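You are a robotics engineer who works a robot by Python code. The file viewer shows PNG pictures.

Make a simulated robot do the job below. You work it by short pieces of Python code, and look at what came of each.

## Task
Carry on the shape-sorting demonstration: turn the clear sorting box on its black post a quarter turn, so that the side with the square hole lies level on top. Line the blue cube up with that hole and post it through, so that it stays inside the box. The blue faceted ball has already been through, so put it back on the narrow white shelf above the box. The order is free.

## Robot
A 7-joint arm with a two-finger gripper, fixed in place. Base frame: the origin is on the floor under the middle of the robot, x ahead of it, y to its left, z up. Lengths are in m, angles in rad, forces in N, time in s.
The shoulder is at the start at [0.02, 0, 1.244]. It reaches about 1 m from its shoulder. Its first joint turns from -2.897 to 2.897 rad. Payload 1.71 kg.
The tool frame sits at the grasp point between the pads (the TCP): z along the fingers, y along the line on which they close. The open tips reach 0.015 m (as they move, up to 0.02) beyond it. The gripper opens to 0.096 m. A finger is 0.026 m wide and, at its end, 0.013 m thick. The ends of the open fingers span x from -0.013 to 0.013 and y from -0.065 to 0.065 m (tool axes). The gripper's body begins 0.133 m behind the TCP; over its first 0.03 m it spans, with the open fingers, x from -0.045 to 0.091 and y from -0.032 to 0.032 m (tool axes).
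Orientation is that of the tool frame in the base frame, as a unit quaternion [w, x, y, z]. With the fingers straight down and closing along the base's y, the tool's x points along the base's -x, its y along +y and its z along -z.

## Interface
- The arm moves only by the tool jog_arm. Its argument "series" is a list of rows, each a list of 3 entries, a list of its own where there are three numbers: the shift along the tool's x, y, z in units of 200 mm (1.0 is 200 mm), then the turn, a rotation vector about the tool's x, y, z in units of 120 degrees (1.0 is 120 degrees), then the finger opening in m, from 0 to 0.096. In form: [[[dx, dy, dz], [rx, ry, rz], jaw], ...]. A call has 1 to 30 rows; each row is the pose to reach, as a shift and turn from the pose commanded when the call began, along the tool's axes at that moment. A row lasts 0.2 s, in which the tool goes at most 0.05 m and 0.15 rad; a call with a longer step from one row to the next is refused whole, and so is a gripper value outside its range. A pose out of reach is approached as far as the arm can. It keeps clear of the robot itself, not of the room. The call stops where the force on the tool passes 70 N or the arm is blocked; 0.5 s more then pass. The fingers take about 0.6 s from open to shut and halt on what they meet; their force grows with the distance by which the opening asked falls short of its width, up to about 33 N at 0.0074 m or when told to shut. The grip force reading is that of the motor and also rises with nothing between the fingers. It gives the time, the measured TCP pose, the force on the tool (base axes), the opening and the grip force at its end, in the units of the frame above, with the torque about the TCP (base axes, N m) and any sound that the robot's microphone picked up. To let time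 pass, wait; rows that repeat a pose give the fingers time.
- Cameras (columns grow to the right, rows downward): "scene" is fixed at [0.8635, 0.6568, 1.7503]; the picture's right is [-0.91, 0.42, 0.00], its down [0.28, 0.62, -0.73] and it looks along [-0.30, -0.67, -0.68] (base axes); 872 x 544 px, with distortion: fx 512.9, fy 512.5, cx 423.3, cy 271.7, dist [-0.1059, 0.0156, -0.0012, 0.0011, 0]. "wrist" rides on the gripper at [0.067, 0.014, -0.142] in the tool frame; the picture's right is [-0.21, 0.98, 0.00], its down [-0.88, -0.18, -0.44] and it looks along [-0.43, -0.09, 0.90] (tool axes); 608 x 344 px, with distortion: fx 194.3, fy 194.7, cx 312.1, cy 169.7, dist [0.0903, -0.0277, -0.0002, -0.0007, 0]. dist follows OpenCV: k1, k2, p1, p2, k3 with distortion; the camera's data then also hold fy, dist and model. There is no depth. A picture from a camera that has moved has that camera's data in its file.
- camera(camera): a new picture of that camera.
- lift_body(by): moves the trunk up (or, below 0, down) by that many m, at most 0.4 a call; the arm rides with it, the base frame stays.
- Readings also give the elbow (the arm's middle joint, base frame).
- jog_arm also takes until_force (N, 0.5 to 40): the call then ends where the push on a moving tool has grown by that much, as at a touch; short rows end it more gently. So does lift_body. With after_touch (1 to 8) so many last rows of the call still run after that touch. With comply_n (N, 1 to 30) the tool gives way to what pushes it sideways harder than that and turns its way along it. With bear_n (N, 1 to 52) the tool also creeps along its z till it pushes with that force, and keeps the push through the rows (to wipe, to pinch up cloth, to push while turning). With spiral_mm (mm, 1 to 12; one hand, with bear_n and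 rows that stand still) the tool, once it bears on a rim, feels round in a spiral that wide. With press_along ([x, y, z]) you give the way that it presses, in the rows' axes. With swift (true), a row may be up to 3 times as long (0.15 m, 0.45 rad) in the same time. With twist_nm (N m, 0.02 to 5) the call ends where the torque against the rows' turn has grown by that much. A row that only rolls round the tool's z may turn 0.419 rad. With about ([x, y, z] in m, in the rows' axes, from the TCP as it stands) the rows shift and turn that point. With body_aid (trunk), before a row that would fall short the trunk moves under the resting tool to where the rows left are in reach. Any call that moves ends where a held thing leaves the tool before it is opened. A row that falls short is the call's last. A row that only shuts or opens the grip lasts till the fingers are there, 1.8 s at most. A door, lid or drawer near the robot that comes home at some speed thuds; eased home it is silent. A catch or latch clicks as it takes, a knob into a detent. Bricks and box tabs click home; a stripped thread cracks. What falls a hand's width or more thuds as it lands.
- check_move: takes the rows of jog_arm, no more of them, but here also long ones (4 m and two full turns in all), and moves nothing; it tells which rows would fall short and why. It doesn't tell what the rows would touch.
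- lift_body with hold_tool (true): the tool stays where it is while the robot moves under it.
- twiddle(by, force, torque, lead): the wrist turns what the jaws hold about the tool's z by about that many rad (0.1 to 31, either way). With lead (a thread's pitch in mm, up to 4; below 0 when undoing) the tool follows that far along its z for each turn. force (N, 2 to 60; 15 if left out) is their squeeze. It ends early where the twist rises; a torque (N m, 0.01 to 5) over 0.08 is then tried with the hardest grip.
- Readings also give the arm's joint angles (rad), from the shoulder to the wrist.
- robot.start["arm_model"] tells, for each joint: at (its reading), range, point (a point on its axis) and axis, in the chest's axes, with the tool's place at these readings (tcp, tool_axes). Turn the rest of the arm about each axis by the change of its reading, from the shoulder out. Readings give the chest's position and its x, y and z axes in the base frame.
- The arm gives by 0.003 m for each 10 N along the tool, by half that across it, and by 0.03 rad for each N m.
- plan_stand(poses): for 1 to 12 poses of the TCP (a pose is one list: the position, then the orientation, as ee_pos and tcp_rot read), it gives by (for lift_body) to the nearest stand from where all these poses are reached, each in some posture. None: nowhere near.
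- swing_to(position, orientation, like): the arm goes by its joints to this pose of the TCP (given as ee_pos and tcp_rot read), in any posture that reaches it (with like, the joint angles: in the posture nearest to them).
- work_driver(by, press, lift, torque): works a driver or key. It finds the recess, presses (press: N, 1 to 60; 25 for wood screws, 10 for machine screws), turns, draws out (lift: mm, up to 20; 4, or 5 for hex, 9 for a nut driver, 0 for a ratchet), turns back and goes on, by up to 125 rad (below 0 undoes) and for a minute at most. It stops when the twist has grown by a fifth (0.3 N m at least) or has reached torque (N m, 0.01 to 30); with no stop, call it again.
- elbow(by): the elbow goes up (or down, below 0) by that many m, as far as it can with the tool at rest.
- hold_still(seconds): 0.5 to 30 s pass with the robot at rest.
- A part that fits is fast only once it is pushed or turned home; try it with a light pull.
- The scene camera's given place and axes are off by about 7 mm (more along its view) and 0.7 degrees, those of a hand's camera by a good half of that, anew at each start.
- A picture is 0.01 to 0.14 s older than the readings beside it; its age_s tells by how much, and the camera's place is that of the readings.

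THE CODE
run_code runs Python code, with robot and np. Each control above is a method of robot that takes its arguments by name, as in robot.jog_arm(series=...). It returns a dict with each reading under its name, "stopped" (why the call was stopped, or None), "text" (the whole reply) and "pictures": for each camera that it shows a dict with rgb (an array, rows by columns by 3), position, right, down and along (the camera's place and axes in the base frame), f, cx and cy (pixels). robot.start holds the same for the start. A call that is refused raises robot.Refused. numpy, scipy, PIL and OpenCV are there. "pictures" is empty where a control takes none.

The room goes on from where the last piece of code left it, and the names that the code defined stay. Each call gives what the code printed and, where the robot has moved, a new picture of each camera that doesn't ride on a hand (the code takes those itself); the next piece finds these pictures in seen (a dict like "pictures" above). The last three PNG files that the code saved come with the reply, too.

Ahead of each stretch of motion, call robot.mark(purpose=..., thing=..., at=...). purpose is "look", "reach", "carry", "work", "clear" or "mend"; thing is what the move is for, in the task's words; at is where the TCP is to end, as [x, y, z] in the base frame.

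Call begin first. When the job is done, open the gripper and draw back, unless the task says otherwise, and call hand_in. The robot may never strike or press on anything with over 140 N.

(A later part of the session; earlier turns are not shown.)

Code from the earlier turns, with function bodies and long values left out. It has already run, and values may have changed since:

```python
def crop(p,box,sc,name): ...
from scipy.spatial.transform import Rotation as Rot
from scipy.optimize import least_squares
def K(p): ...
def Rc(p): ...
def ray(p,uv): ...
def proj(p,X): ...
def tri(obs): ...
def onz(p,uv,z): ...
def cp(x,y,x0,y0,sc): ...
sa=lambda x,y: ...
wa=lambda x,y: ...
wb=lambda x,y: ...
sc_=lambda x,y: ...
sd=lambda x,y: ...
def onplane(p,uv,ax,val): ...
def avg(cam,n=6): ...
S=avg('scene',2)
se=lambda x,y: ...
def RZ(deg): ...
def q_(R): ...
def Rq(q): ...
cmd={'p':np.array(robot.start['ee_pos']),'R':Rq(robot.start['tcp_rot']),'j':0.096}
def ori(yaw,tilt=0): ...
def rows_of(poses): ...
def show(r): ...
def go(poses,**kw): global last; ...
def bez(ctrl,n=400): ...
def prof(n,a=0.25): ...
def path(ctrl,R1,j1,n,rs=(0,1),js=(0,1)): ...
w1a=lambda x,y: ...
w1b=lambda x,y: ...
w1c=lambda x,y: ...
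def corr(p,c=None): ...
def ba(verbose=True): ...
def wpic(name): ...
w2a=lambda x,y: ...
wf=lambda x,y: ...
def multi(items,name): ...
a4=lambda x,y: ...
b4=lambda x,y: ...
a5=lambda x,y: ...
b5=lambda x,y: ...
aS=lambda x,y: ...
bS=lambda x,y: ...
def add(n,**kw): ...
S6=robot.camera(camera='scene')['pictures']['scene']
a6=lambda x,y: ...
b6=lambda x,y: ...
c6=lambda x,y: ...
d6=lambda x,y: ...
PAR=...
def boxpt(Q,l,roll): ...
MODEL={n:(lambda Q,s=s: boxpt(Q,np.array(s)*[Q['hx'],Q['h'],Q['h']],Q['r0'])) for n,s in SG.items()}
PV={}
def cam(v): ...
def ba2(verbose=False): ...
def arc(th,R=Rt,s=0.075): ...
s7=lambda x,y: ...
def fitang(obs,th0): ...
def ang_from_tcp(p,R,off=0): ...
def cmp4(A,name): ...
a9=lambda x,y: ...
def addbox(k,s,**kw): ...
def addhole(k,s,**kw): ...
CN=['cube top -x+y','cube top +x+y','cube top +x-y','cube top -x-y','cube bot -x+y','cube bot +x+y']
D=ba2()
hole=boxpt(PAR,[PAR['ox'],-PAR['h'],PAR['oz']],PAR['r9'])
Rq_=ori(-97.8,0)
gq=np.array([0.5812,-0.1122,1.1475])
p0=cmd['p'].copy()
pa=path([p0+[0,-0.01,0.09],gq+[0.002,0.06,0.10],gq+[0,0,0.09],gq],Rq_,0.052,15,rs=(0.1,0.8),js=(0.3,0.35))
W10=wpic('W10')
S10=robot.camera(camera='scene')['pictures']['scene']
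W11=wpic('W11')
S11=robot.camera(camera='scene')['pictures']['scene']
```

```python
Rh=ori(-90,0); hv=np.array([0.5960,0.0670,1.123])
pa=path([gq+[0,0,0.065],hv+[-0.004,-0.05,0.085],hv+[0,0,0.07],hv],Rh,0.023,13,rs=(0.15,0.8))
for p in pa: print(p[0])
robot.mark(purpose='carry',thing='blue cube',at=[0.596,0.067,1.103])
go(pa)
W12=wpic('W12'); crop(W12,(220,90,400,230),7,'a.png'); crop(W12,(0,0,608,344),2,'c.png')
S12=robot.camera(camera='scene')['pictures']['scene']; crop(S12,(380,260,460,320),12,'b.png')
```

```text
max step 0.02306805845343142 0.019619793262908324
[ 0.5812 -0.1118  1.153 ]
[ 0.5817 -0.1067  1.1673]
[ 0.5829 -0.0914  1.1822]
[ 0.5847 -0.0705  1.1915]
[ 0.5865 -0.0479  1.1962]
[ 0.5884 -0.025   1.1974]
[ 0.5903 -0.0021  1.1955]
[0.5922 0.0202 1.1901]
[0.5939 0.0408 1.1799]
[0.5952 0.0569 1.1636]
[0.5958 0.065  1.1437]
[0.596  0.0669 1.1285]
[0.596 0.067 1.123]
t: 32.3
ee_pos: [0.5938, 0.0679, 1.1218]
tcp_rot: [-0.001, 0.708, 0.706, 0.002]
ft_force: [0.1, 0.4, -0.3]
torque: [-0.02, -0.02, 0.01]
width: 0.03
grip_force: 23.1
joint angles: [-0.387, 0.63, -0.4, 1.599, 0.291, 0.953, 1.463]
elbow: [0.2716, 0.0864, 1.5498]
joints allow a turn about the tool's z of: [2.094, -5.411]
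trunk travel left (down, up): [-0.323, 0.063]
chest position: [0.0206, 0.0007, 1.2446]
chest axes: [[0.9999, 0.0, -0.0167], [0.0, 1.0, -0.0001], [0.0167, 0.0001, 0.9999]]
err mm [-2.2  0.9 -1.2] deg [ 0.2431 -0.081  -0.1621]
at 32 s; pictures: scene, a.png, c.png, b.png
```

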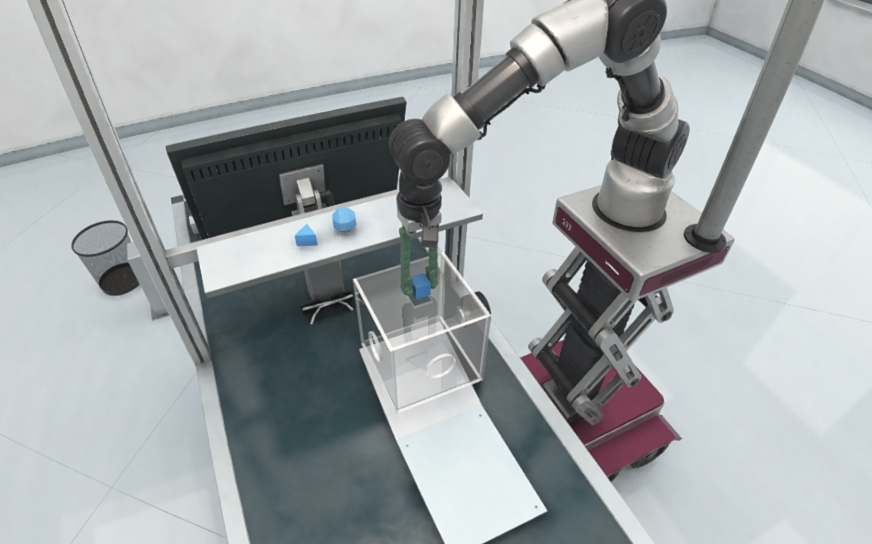

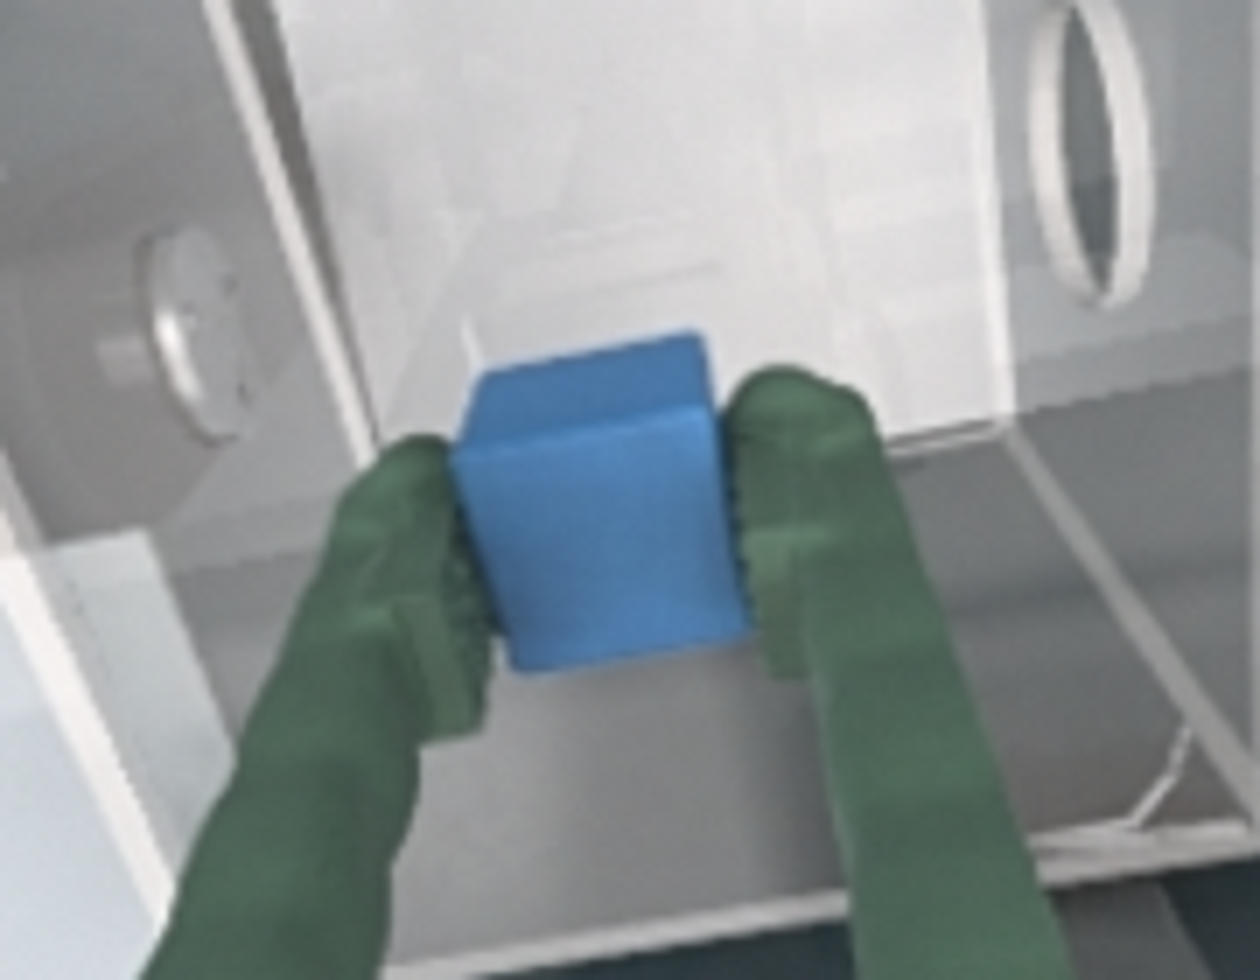

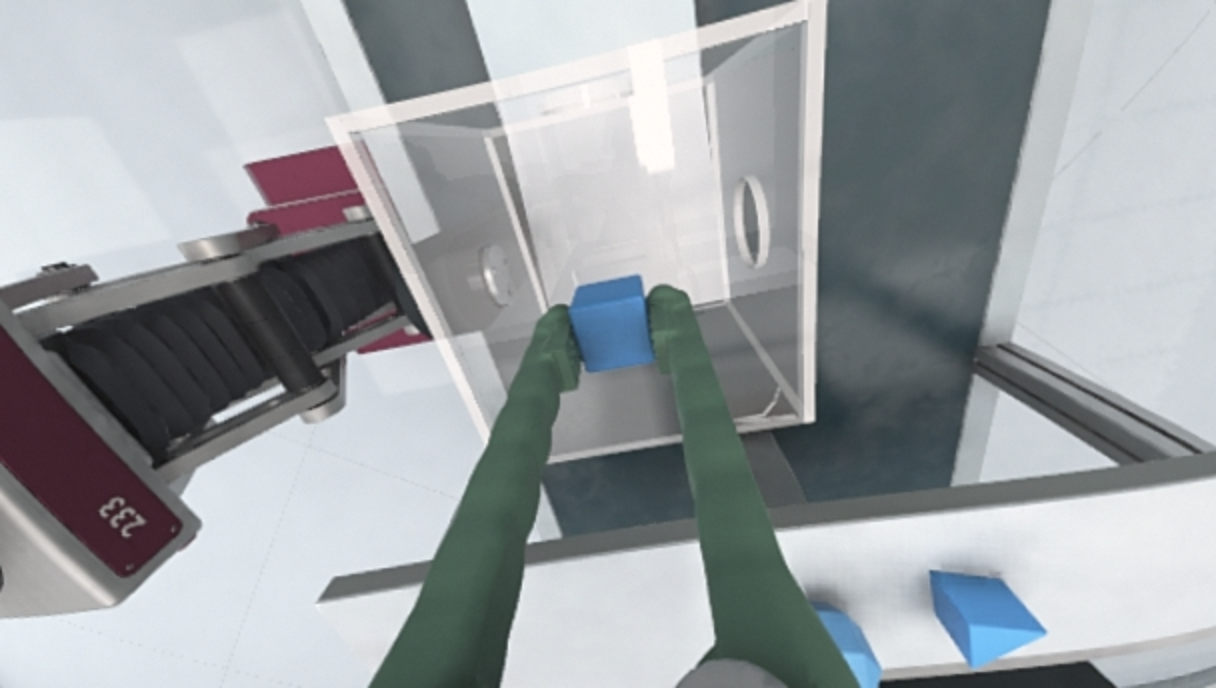

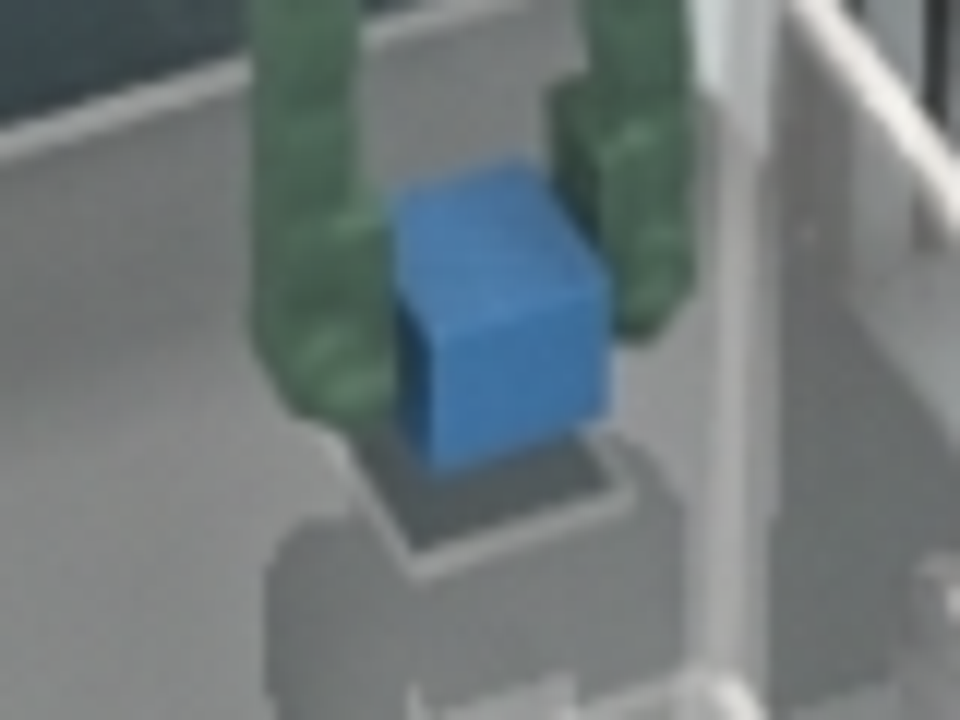

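```python
a12=lambda x,y:cp(x,y,220,90,7); s12=lambda x,y:cp(x,y,380,260,12)
bo=[((1,-1,-1),wf(815,421)),((-1,-1,1),wf(324,119))]
ho=[((-1,1,0),a12(461,316)),((1,1,0),a12(720,266))]
Xs=np.array([MODEL['b9 %s'%(s,)](PAR) for s,_ in bo]+[MODEL['h9 %s'%(s,)](PAR) for s,_ in ho]+[D['pr bot a'],D['pr top c'],D['shelf -x +y']]); us=np.array([u for _,u in bo+ho]+[wf(929,570),wf(973,668),wf(316,604)])
print(proj(corr(W12),Xs)-us)
s=least_squares(lambda c:np.r_[(proj(corr(corr(W12),c),Xs)-us).ravel()/0.4,c[:3]/0.0008,c[3:]/np.radians(0.15)],np.zeros(6),x_scale=0.01); C12=corr(corr(W12),s.x); print(s.x)
sg=np.array([(-1,1,1),(1,1,1),(1,-1,1),(-1,-1,1),(-1,1,-1),(1,1,-1)])
uw=np.array([a12(*q) for q in [(450,457),(717,404),(752,632),(516,677),(479,371),(703,326)]]); uS=np.array([s12(*q) for q in [(614,275),(436,333),(385,205),(530,155),(608,420),(432,478)]])
def f(x):
    X=x[:3]+Rot.from_euler('z',x[3]).apply(sg*x[4]); return np.r_[(proj(C12,X)-uw).ravel(),(proj(corr(S12),X)-uS)[[0,1,4,5]].ravel()]
s=least_squares(f,[0.595,0.068,1.108,0,0.0147]); print(s.x,s.fun.round(1),'hole',hole,'face centre',boxpt(PAR,[0,-PAR['h'],0],PAR['r9']))
```

```text
[[-0.2239  1.0578]
 [ 3.2233  3.0451]
 [ 1.5667  3.6801]
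 [ 1.1753  3.4371]
 [-0.5991 -0.1017]
 [-0.2045  1.2148]
 [ 1.1467  0.3725]]
[ 0.0011  0.0016  0.0017 -0.0014 -0.0011  0.0009]
[ 0.5952  0.0678  1.1083 -0.0024  0.0145] [ 0.1 -0.5 -0.8 -0.1  0.5  0.3 -0.2  0.1 -0.  -0.  -0.3  0.1 -0.4  0.2
 -0.8  0.2 -0.1 -0.3 -0.3 -0.3] hole [0.5957 0.0674 1.081 ] face centre [0.596  0.0677 1.081 ]
at 32 s; pictures: none, as the robot has not moved
```

```python
pa=[(np.array([0.5965,0.0665,z]),Rh,0.023) for z in (1.119,1.115,1.112,1.109,1.106,1.1035)]
go(pa,until_force=2.5)
W13=wpic('W13'); crop(W13,(220,90,400,230),7,'a.png')
S13=robot.camera(camera='scene')['pictures']['scene']; crop(S13,(380,260,460,320),12,'b.png')
```

```text
t: 34.2
ee_pos: [0.5948, 0.0674, 1.1036]
tcp_rot: [-0.002, 0.708, 0.706, 0.004]
ft_force: [1.2, 0.1, 3.0]
torque: [0.01, 0.06, -0.04]
width: 0.03
grip_force: 22.7
joint angles: [-0.377, 0.654, -0.391, 1.611, 0.304, 0.916, 1.45]
elbow: [0.2806, 0.0848, 1.5407]
joints allow a turn about the tool's z of: [2.094, -5.411]
trunk travel left (down, up): [-0.323, 0.063]
chest position: [0.0205, 0.0007, 1.2446]
chest axes: [[0.9999, 0.0, -0.0166], [0.0, 1.0, 0.0], [0.0166, 0.0, 0.9999]]
stopped in row 6: the force on the tool changed by as much as was asked; the commanded pose now lies on the row's line, as far along as the tool got
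err mm [0. 0. 0.] deg [0. 0. 0.]
at 34 s; pictures: scene, a.png, b.png
```

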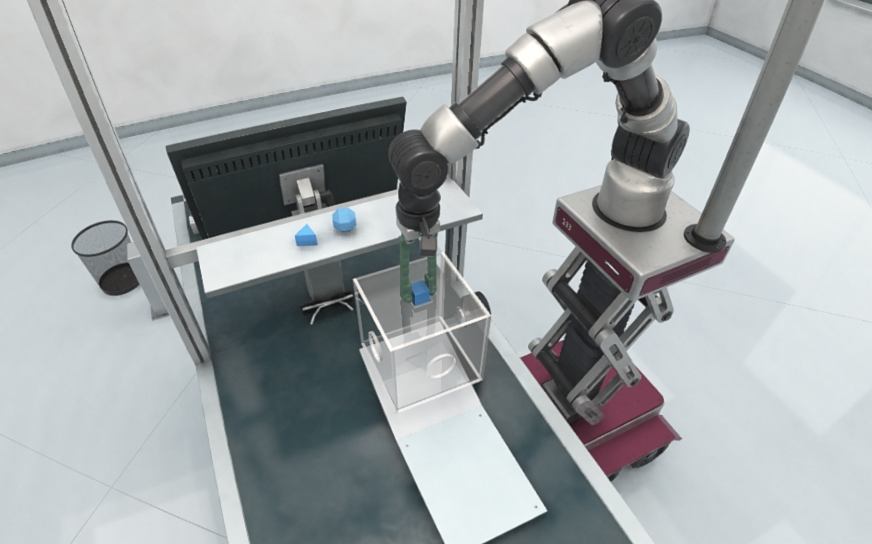

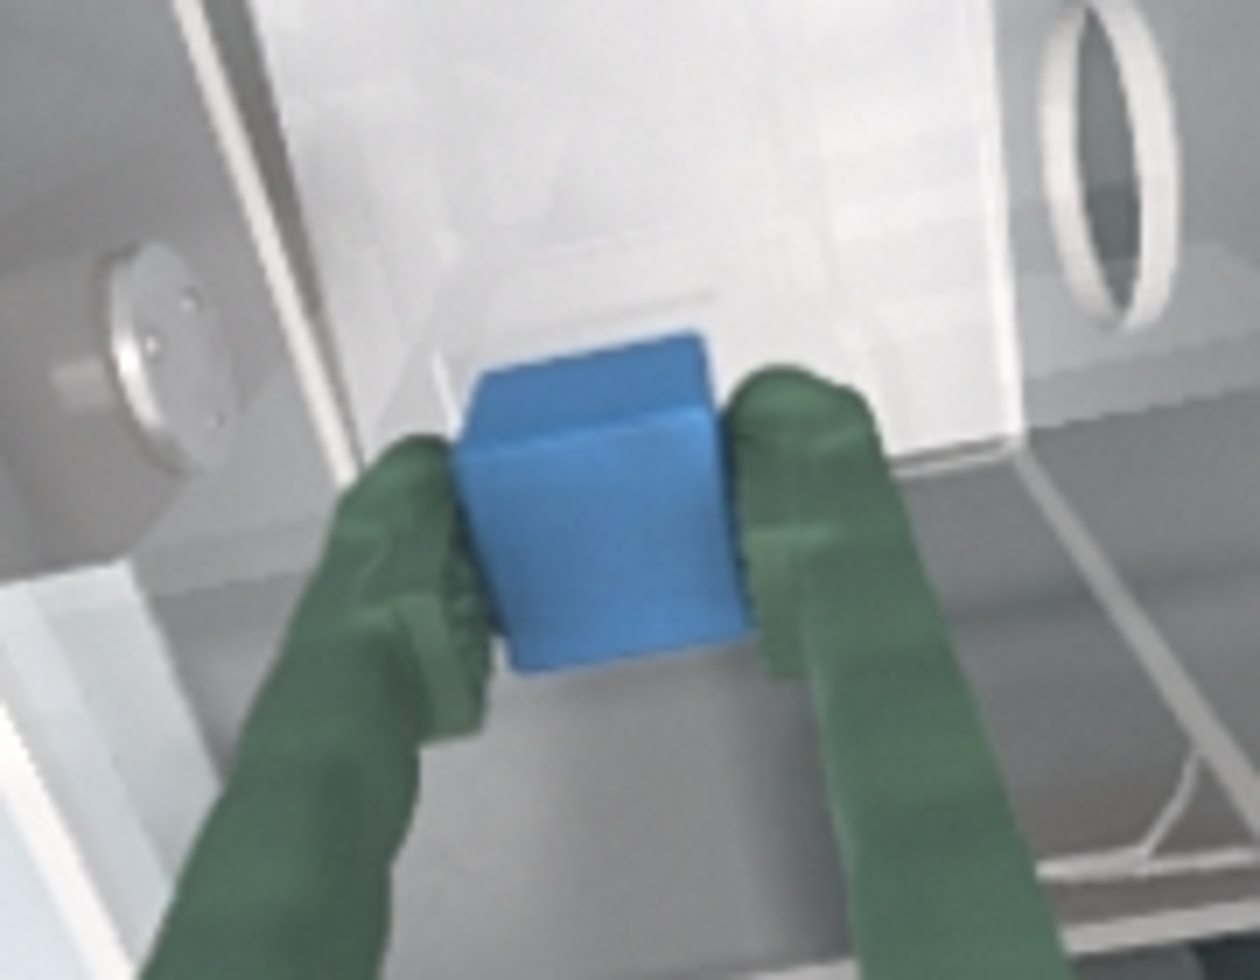

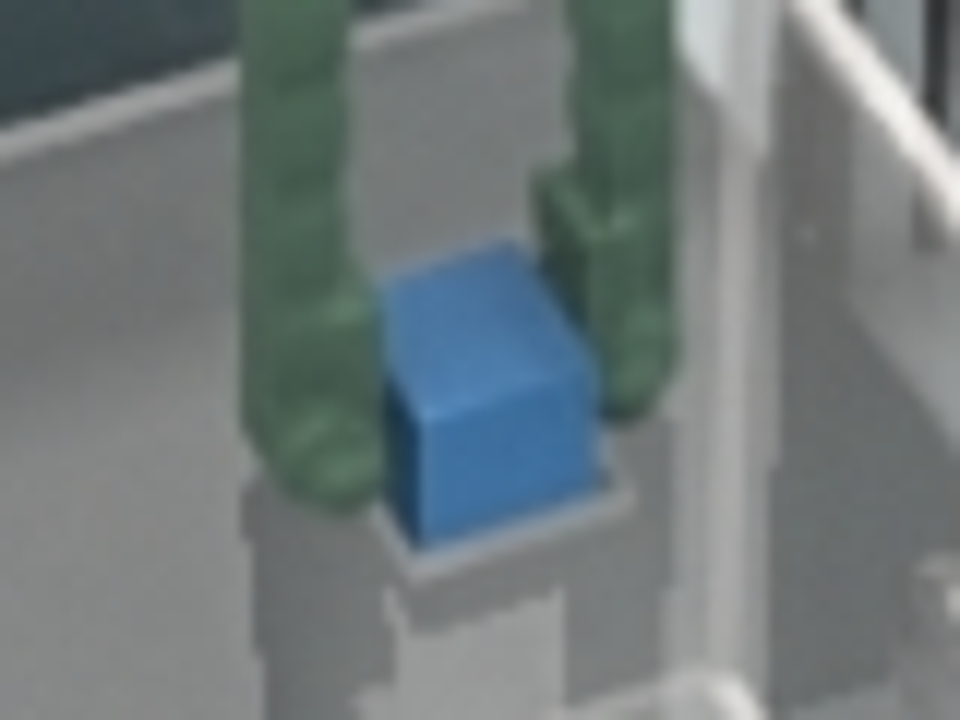

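```python
cmd.update(p=np.array([0.5965,0.0665,1.1036]),R=Rh)
robot.mark(purpose='clear',thing='blue cube',at=[0.55,0.11,1.26])
go([(cmd['p'].copy(),Rh,0.05)])
W14=wpic('W14'); crop(W14,(0,0,608,344),2,'a.png')
S14=robot.camera(camera='scene')['pictures']['scene']; crop(S14,(330,230,530,440),5,'b.png')
```

```text
t: 34.9
ee_pos: [0.5946, 0.0675, 1.1022]
tcp_rot: [0.0, 0.708, 0.706, -0.001]
ft_force: [-1.1, -0.2, 1.3]
mean force: [-0.04, 0.08, 2.72]
torque: [-0.01, -0.04, 0.0]
width: 0.0493
grip_force: 0.0
joint angles: [-0.382, 0.658, -0.394, 1.607, 0.298, 0.92, 1.457]
elbow: [0.2817, 0.0867, 1.5394]
joints allow a turn about the tool's z of: [2.094, -5.411]
trunk travel left (down, up): [-0.323, 0.063]
chest position: [0.0203, 0.0006, 1.2446]
chest axes: [[0.9999, 0.0, -0.0165], [0.0, 1.0, 0.0], [0.0165, 0.0, 0.9999]]
heard: thud
err mm [-1.9  1.  -1.4] deg [-0.081   0.081  -0.1621]
at 35 s; pictures: scene, a.png, b.png
```

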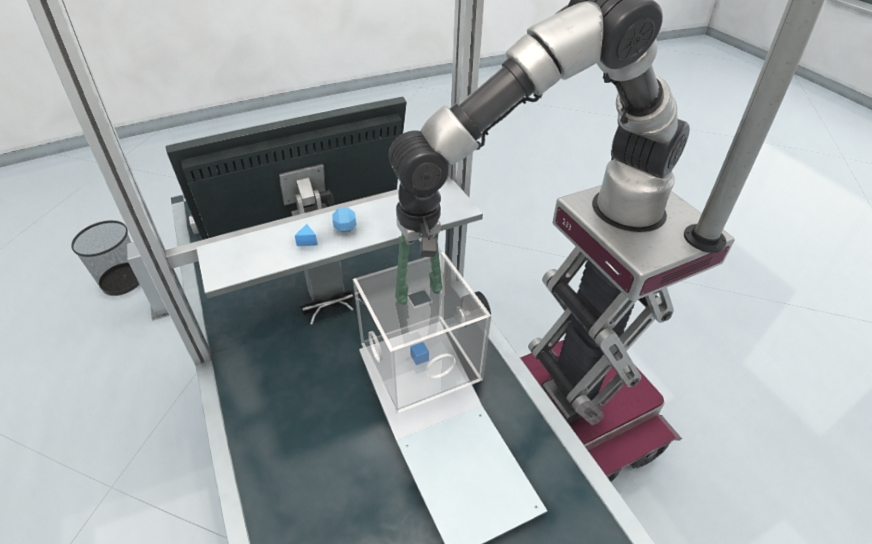

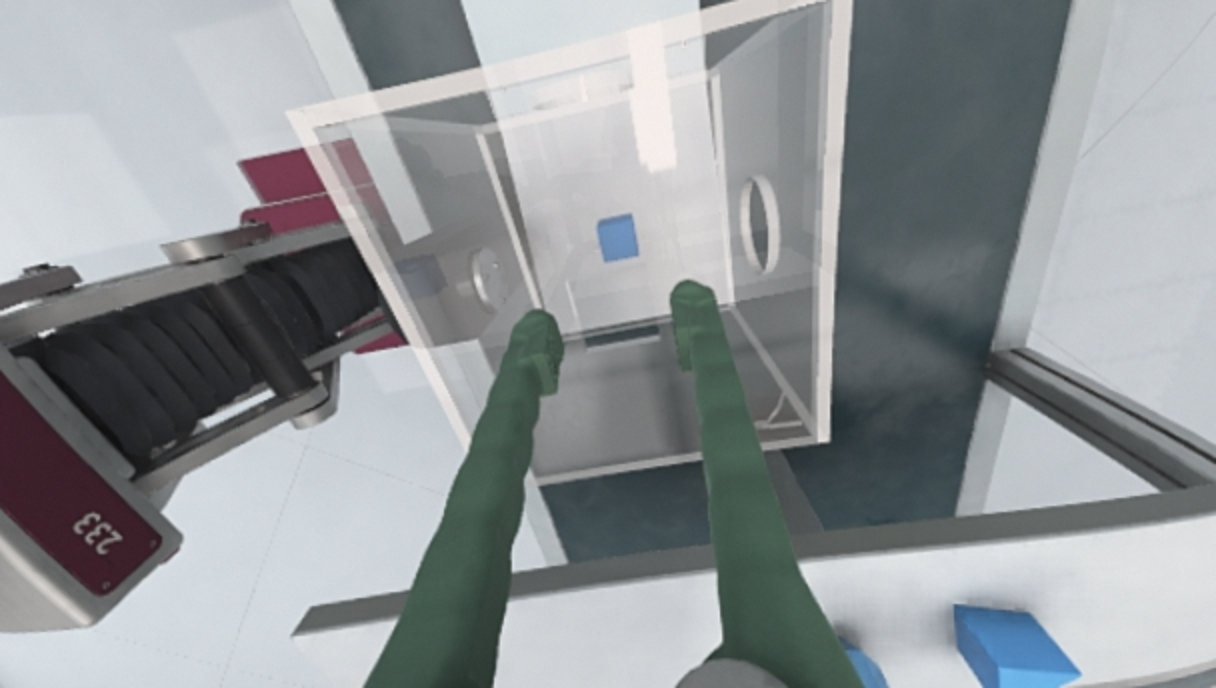

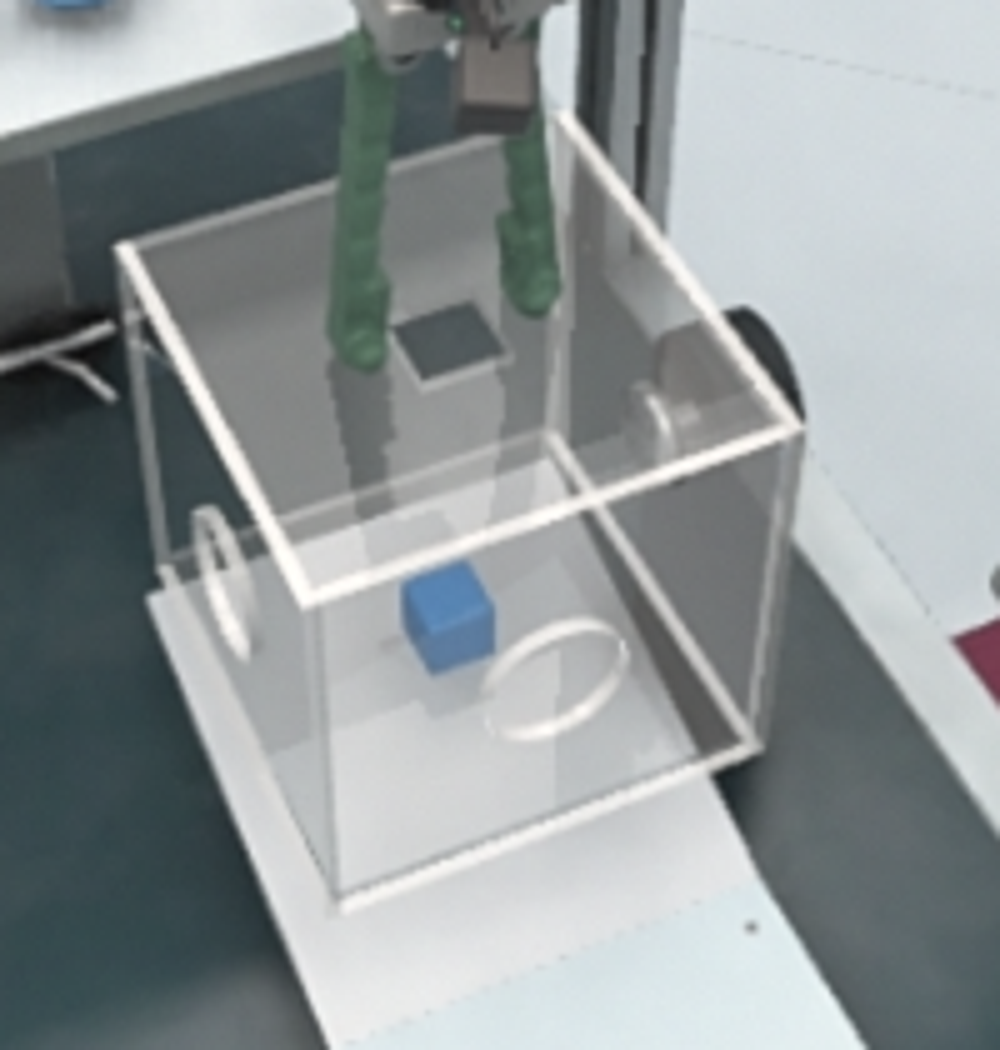

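```python
p0=cmd['p'].copy()
pa=path([p0+[0,0,0.10],[0.55,0.11,1.26]],Rh,0.096,7,js=(0.1,0.8))
go(pa)
W15=wpic('W15'); crop(W15,(0,0,608,344),2,'a.png')
S15=robot.camera(camera='scene')['pictures']['scene']; crop(S15,(280,190,530,440),4.5,'b.png'); cmp4(S15,'c.png')
def bluec(p,box):
    a=p['rgb'][box[1]:box[3],box[0]:box[2]].astype(int); m=(a[...,2]-a[...,0])>55; ys,xs=np.nonzero(m); return np.array([xs.mean()+box[0],ys.mean()+box[1]])
u=proj(corr(W15),[0.596,0.068,0.912])[0].astype(int)
print('cube',tri([(corr(S15),bluec(S15,(400,335,440,375))),(corr(W15),bluec(W15,(u[0]-20,u[1]-20,u[0]+20,u[1]+20)))]),bluec(S14,(400,335,440,375)),bluec(S15,(400,335,440,375)))
print('ball',bluec(S6,(328,203,362,238)),bluec(S15,(328,203,362,238)),'prism',bluec(S,(290,220,322,252)),bluec(S15,(290,220,322,252)))
```

```text
max step 0.02994581965091836 0.0
t: 36.6
ee_pos: [0.5472, 0.1074, 1.2602]
tcp_rot: [0.0, 0.706, 0.708, 0.003]
ft_force: [0.3, 0.2, -0.1]
torque: [0.02, -0.04, 0.03]
width: 0.0954
grip_force: 0.0
joint angles: [-0.527, 0.4, -0.442, 1.546, 0.182, 1.215, 1.627]
elbow: [0.1899, 0.0811, 1.6024]
joints allow a turn about the tool's z of: [2.094, -5.585]
trunk travel left (down, up): [-0.323, 0.063]
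chest position: [0.0206, 0.0007, 1.2446]
chest axes: [[0.9999, 0.0, -0.0167], [0.0, 1.0, -0.0001], [0.0167, 0.0001, 0.9999]]
err mm [-2.8 -2.6  0.2] deg [ 0.2431 -0.2431  0.1621]
cube (array([0.595 , 0.0681, 0.9156]), [array([-0., -0.]), array([-0., -0.])]) [419.4528 352.3071] [419.5294 352.2941]
ball [343.6938 218.837 ] [343.7336 218.9585] prism [305.4302 236.396 ] [305.4269 236.4556]
at 37 s; pictures: scene, a.png, b.png, c.png
```

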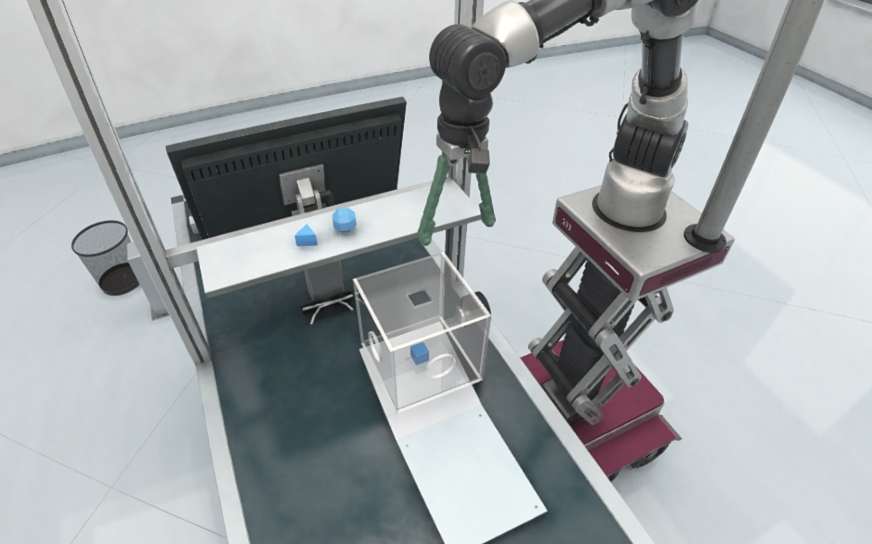

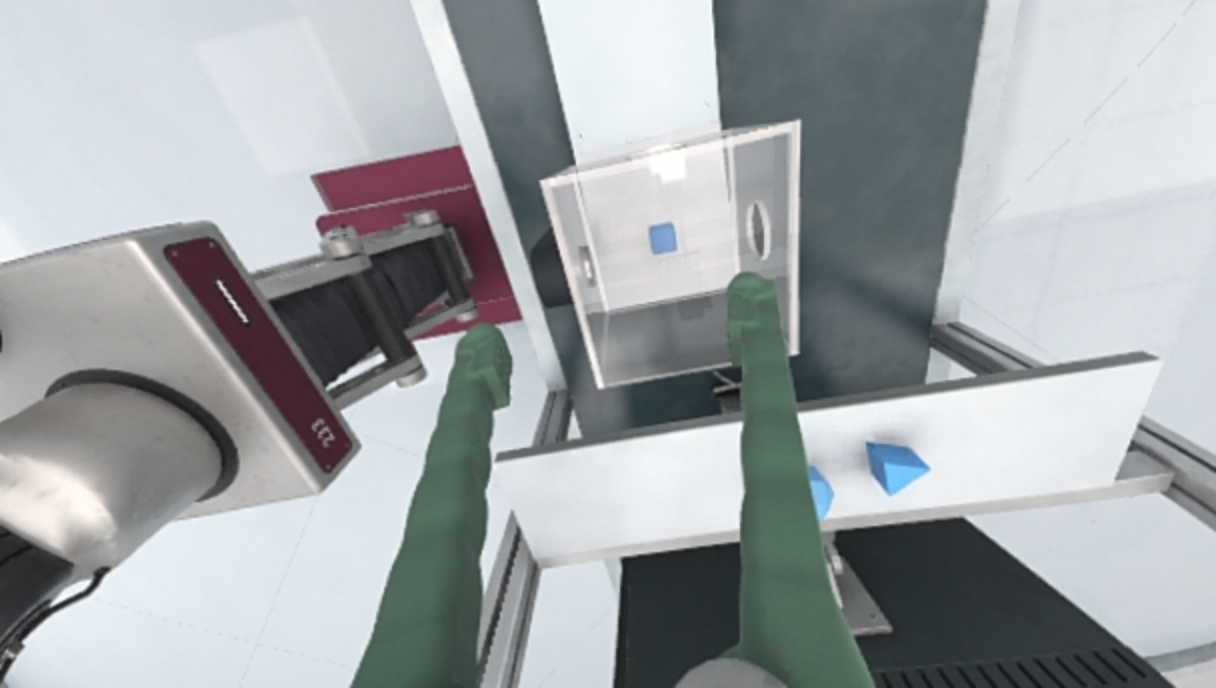

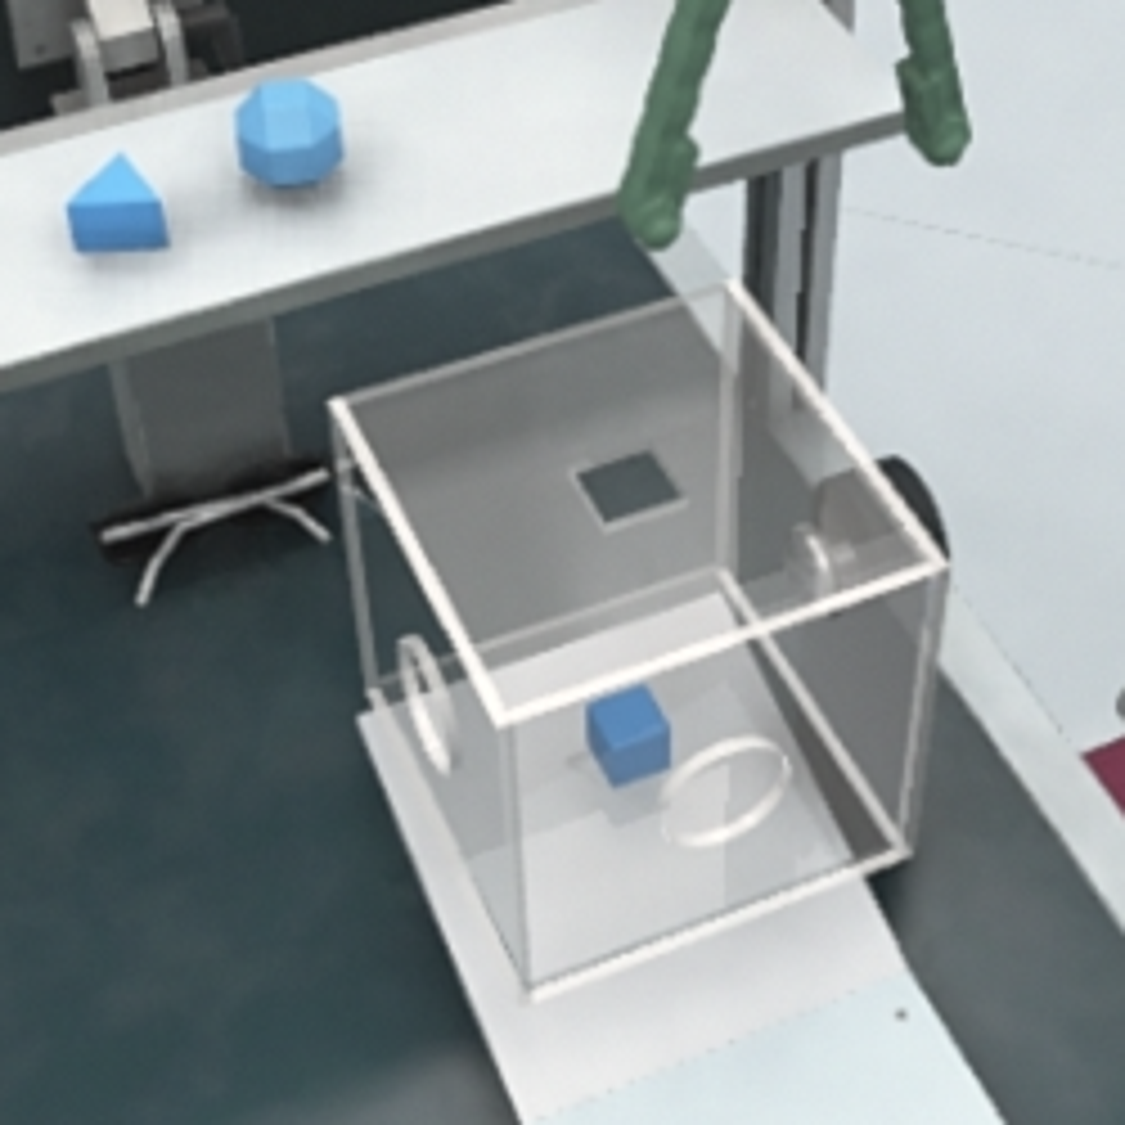

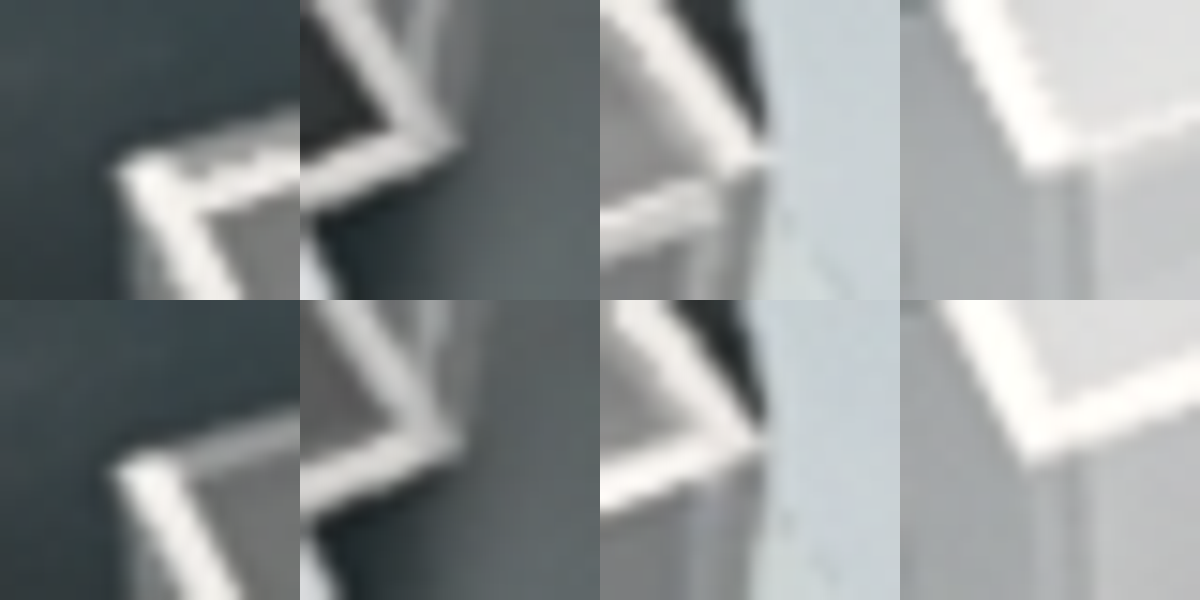

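Request:
hand_in()

```text
Handed in.
```

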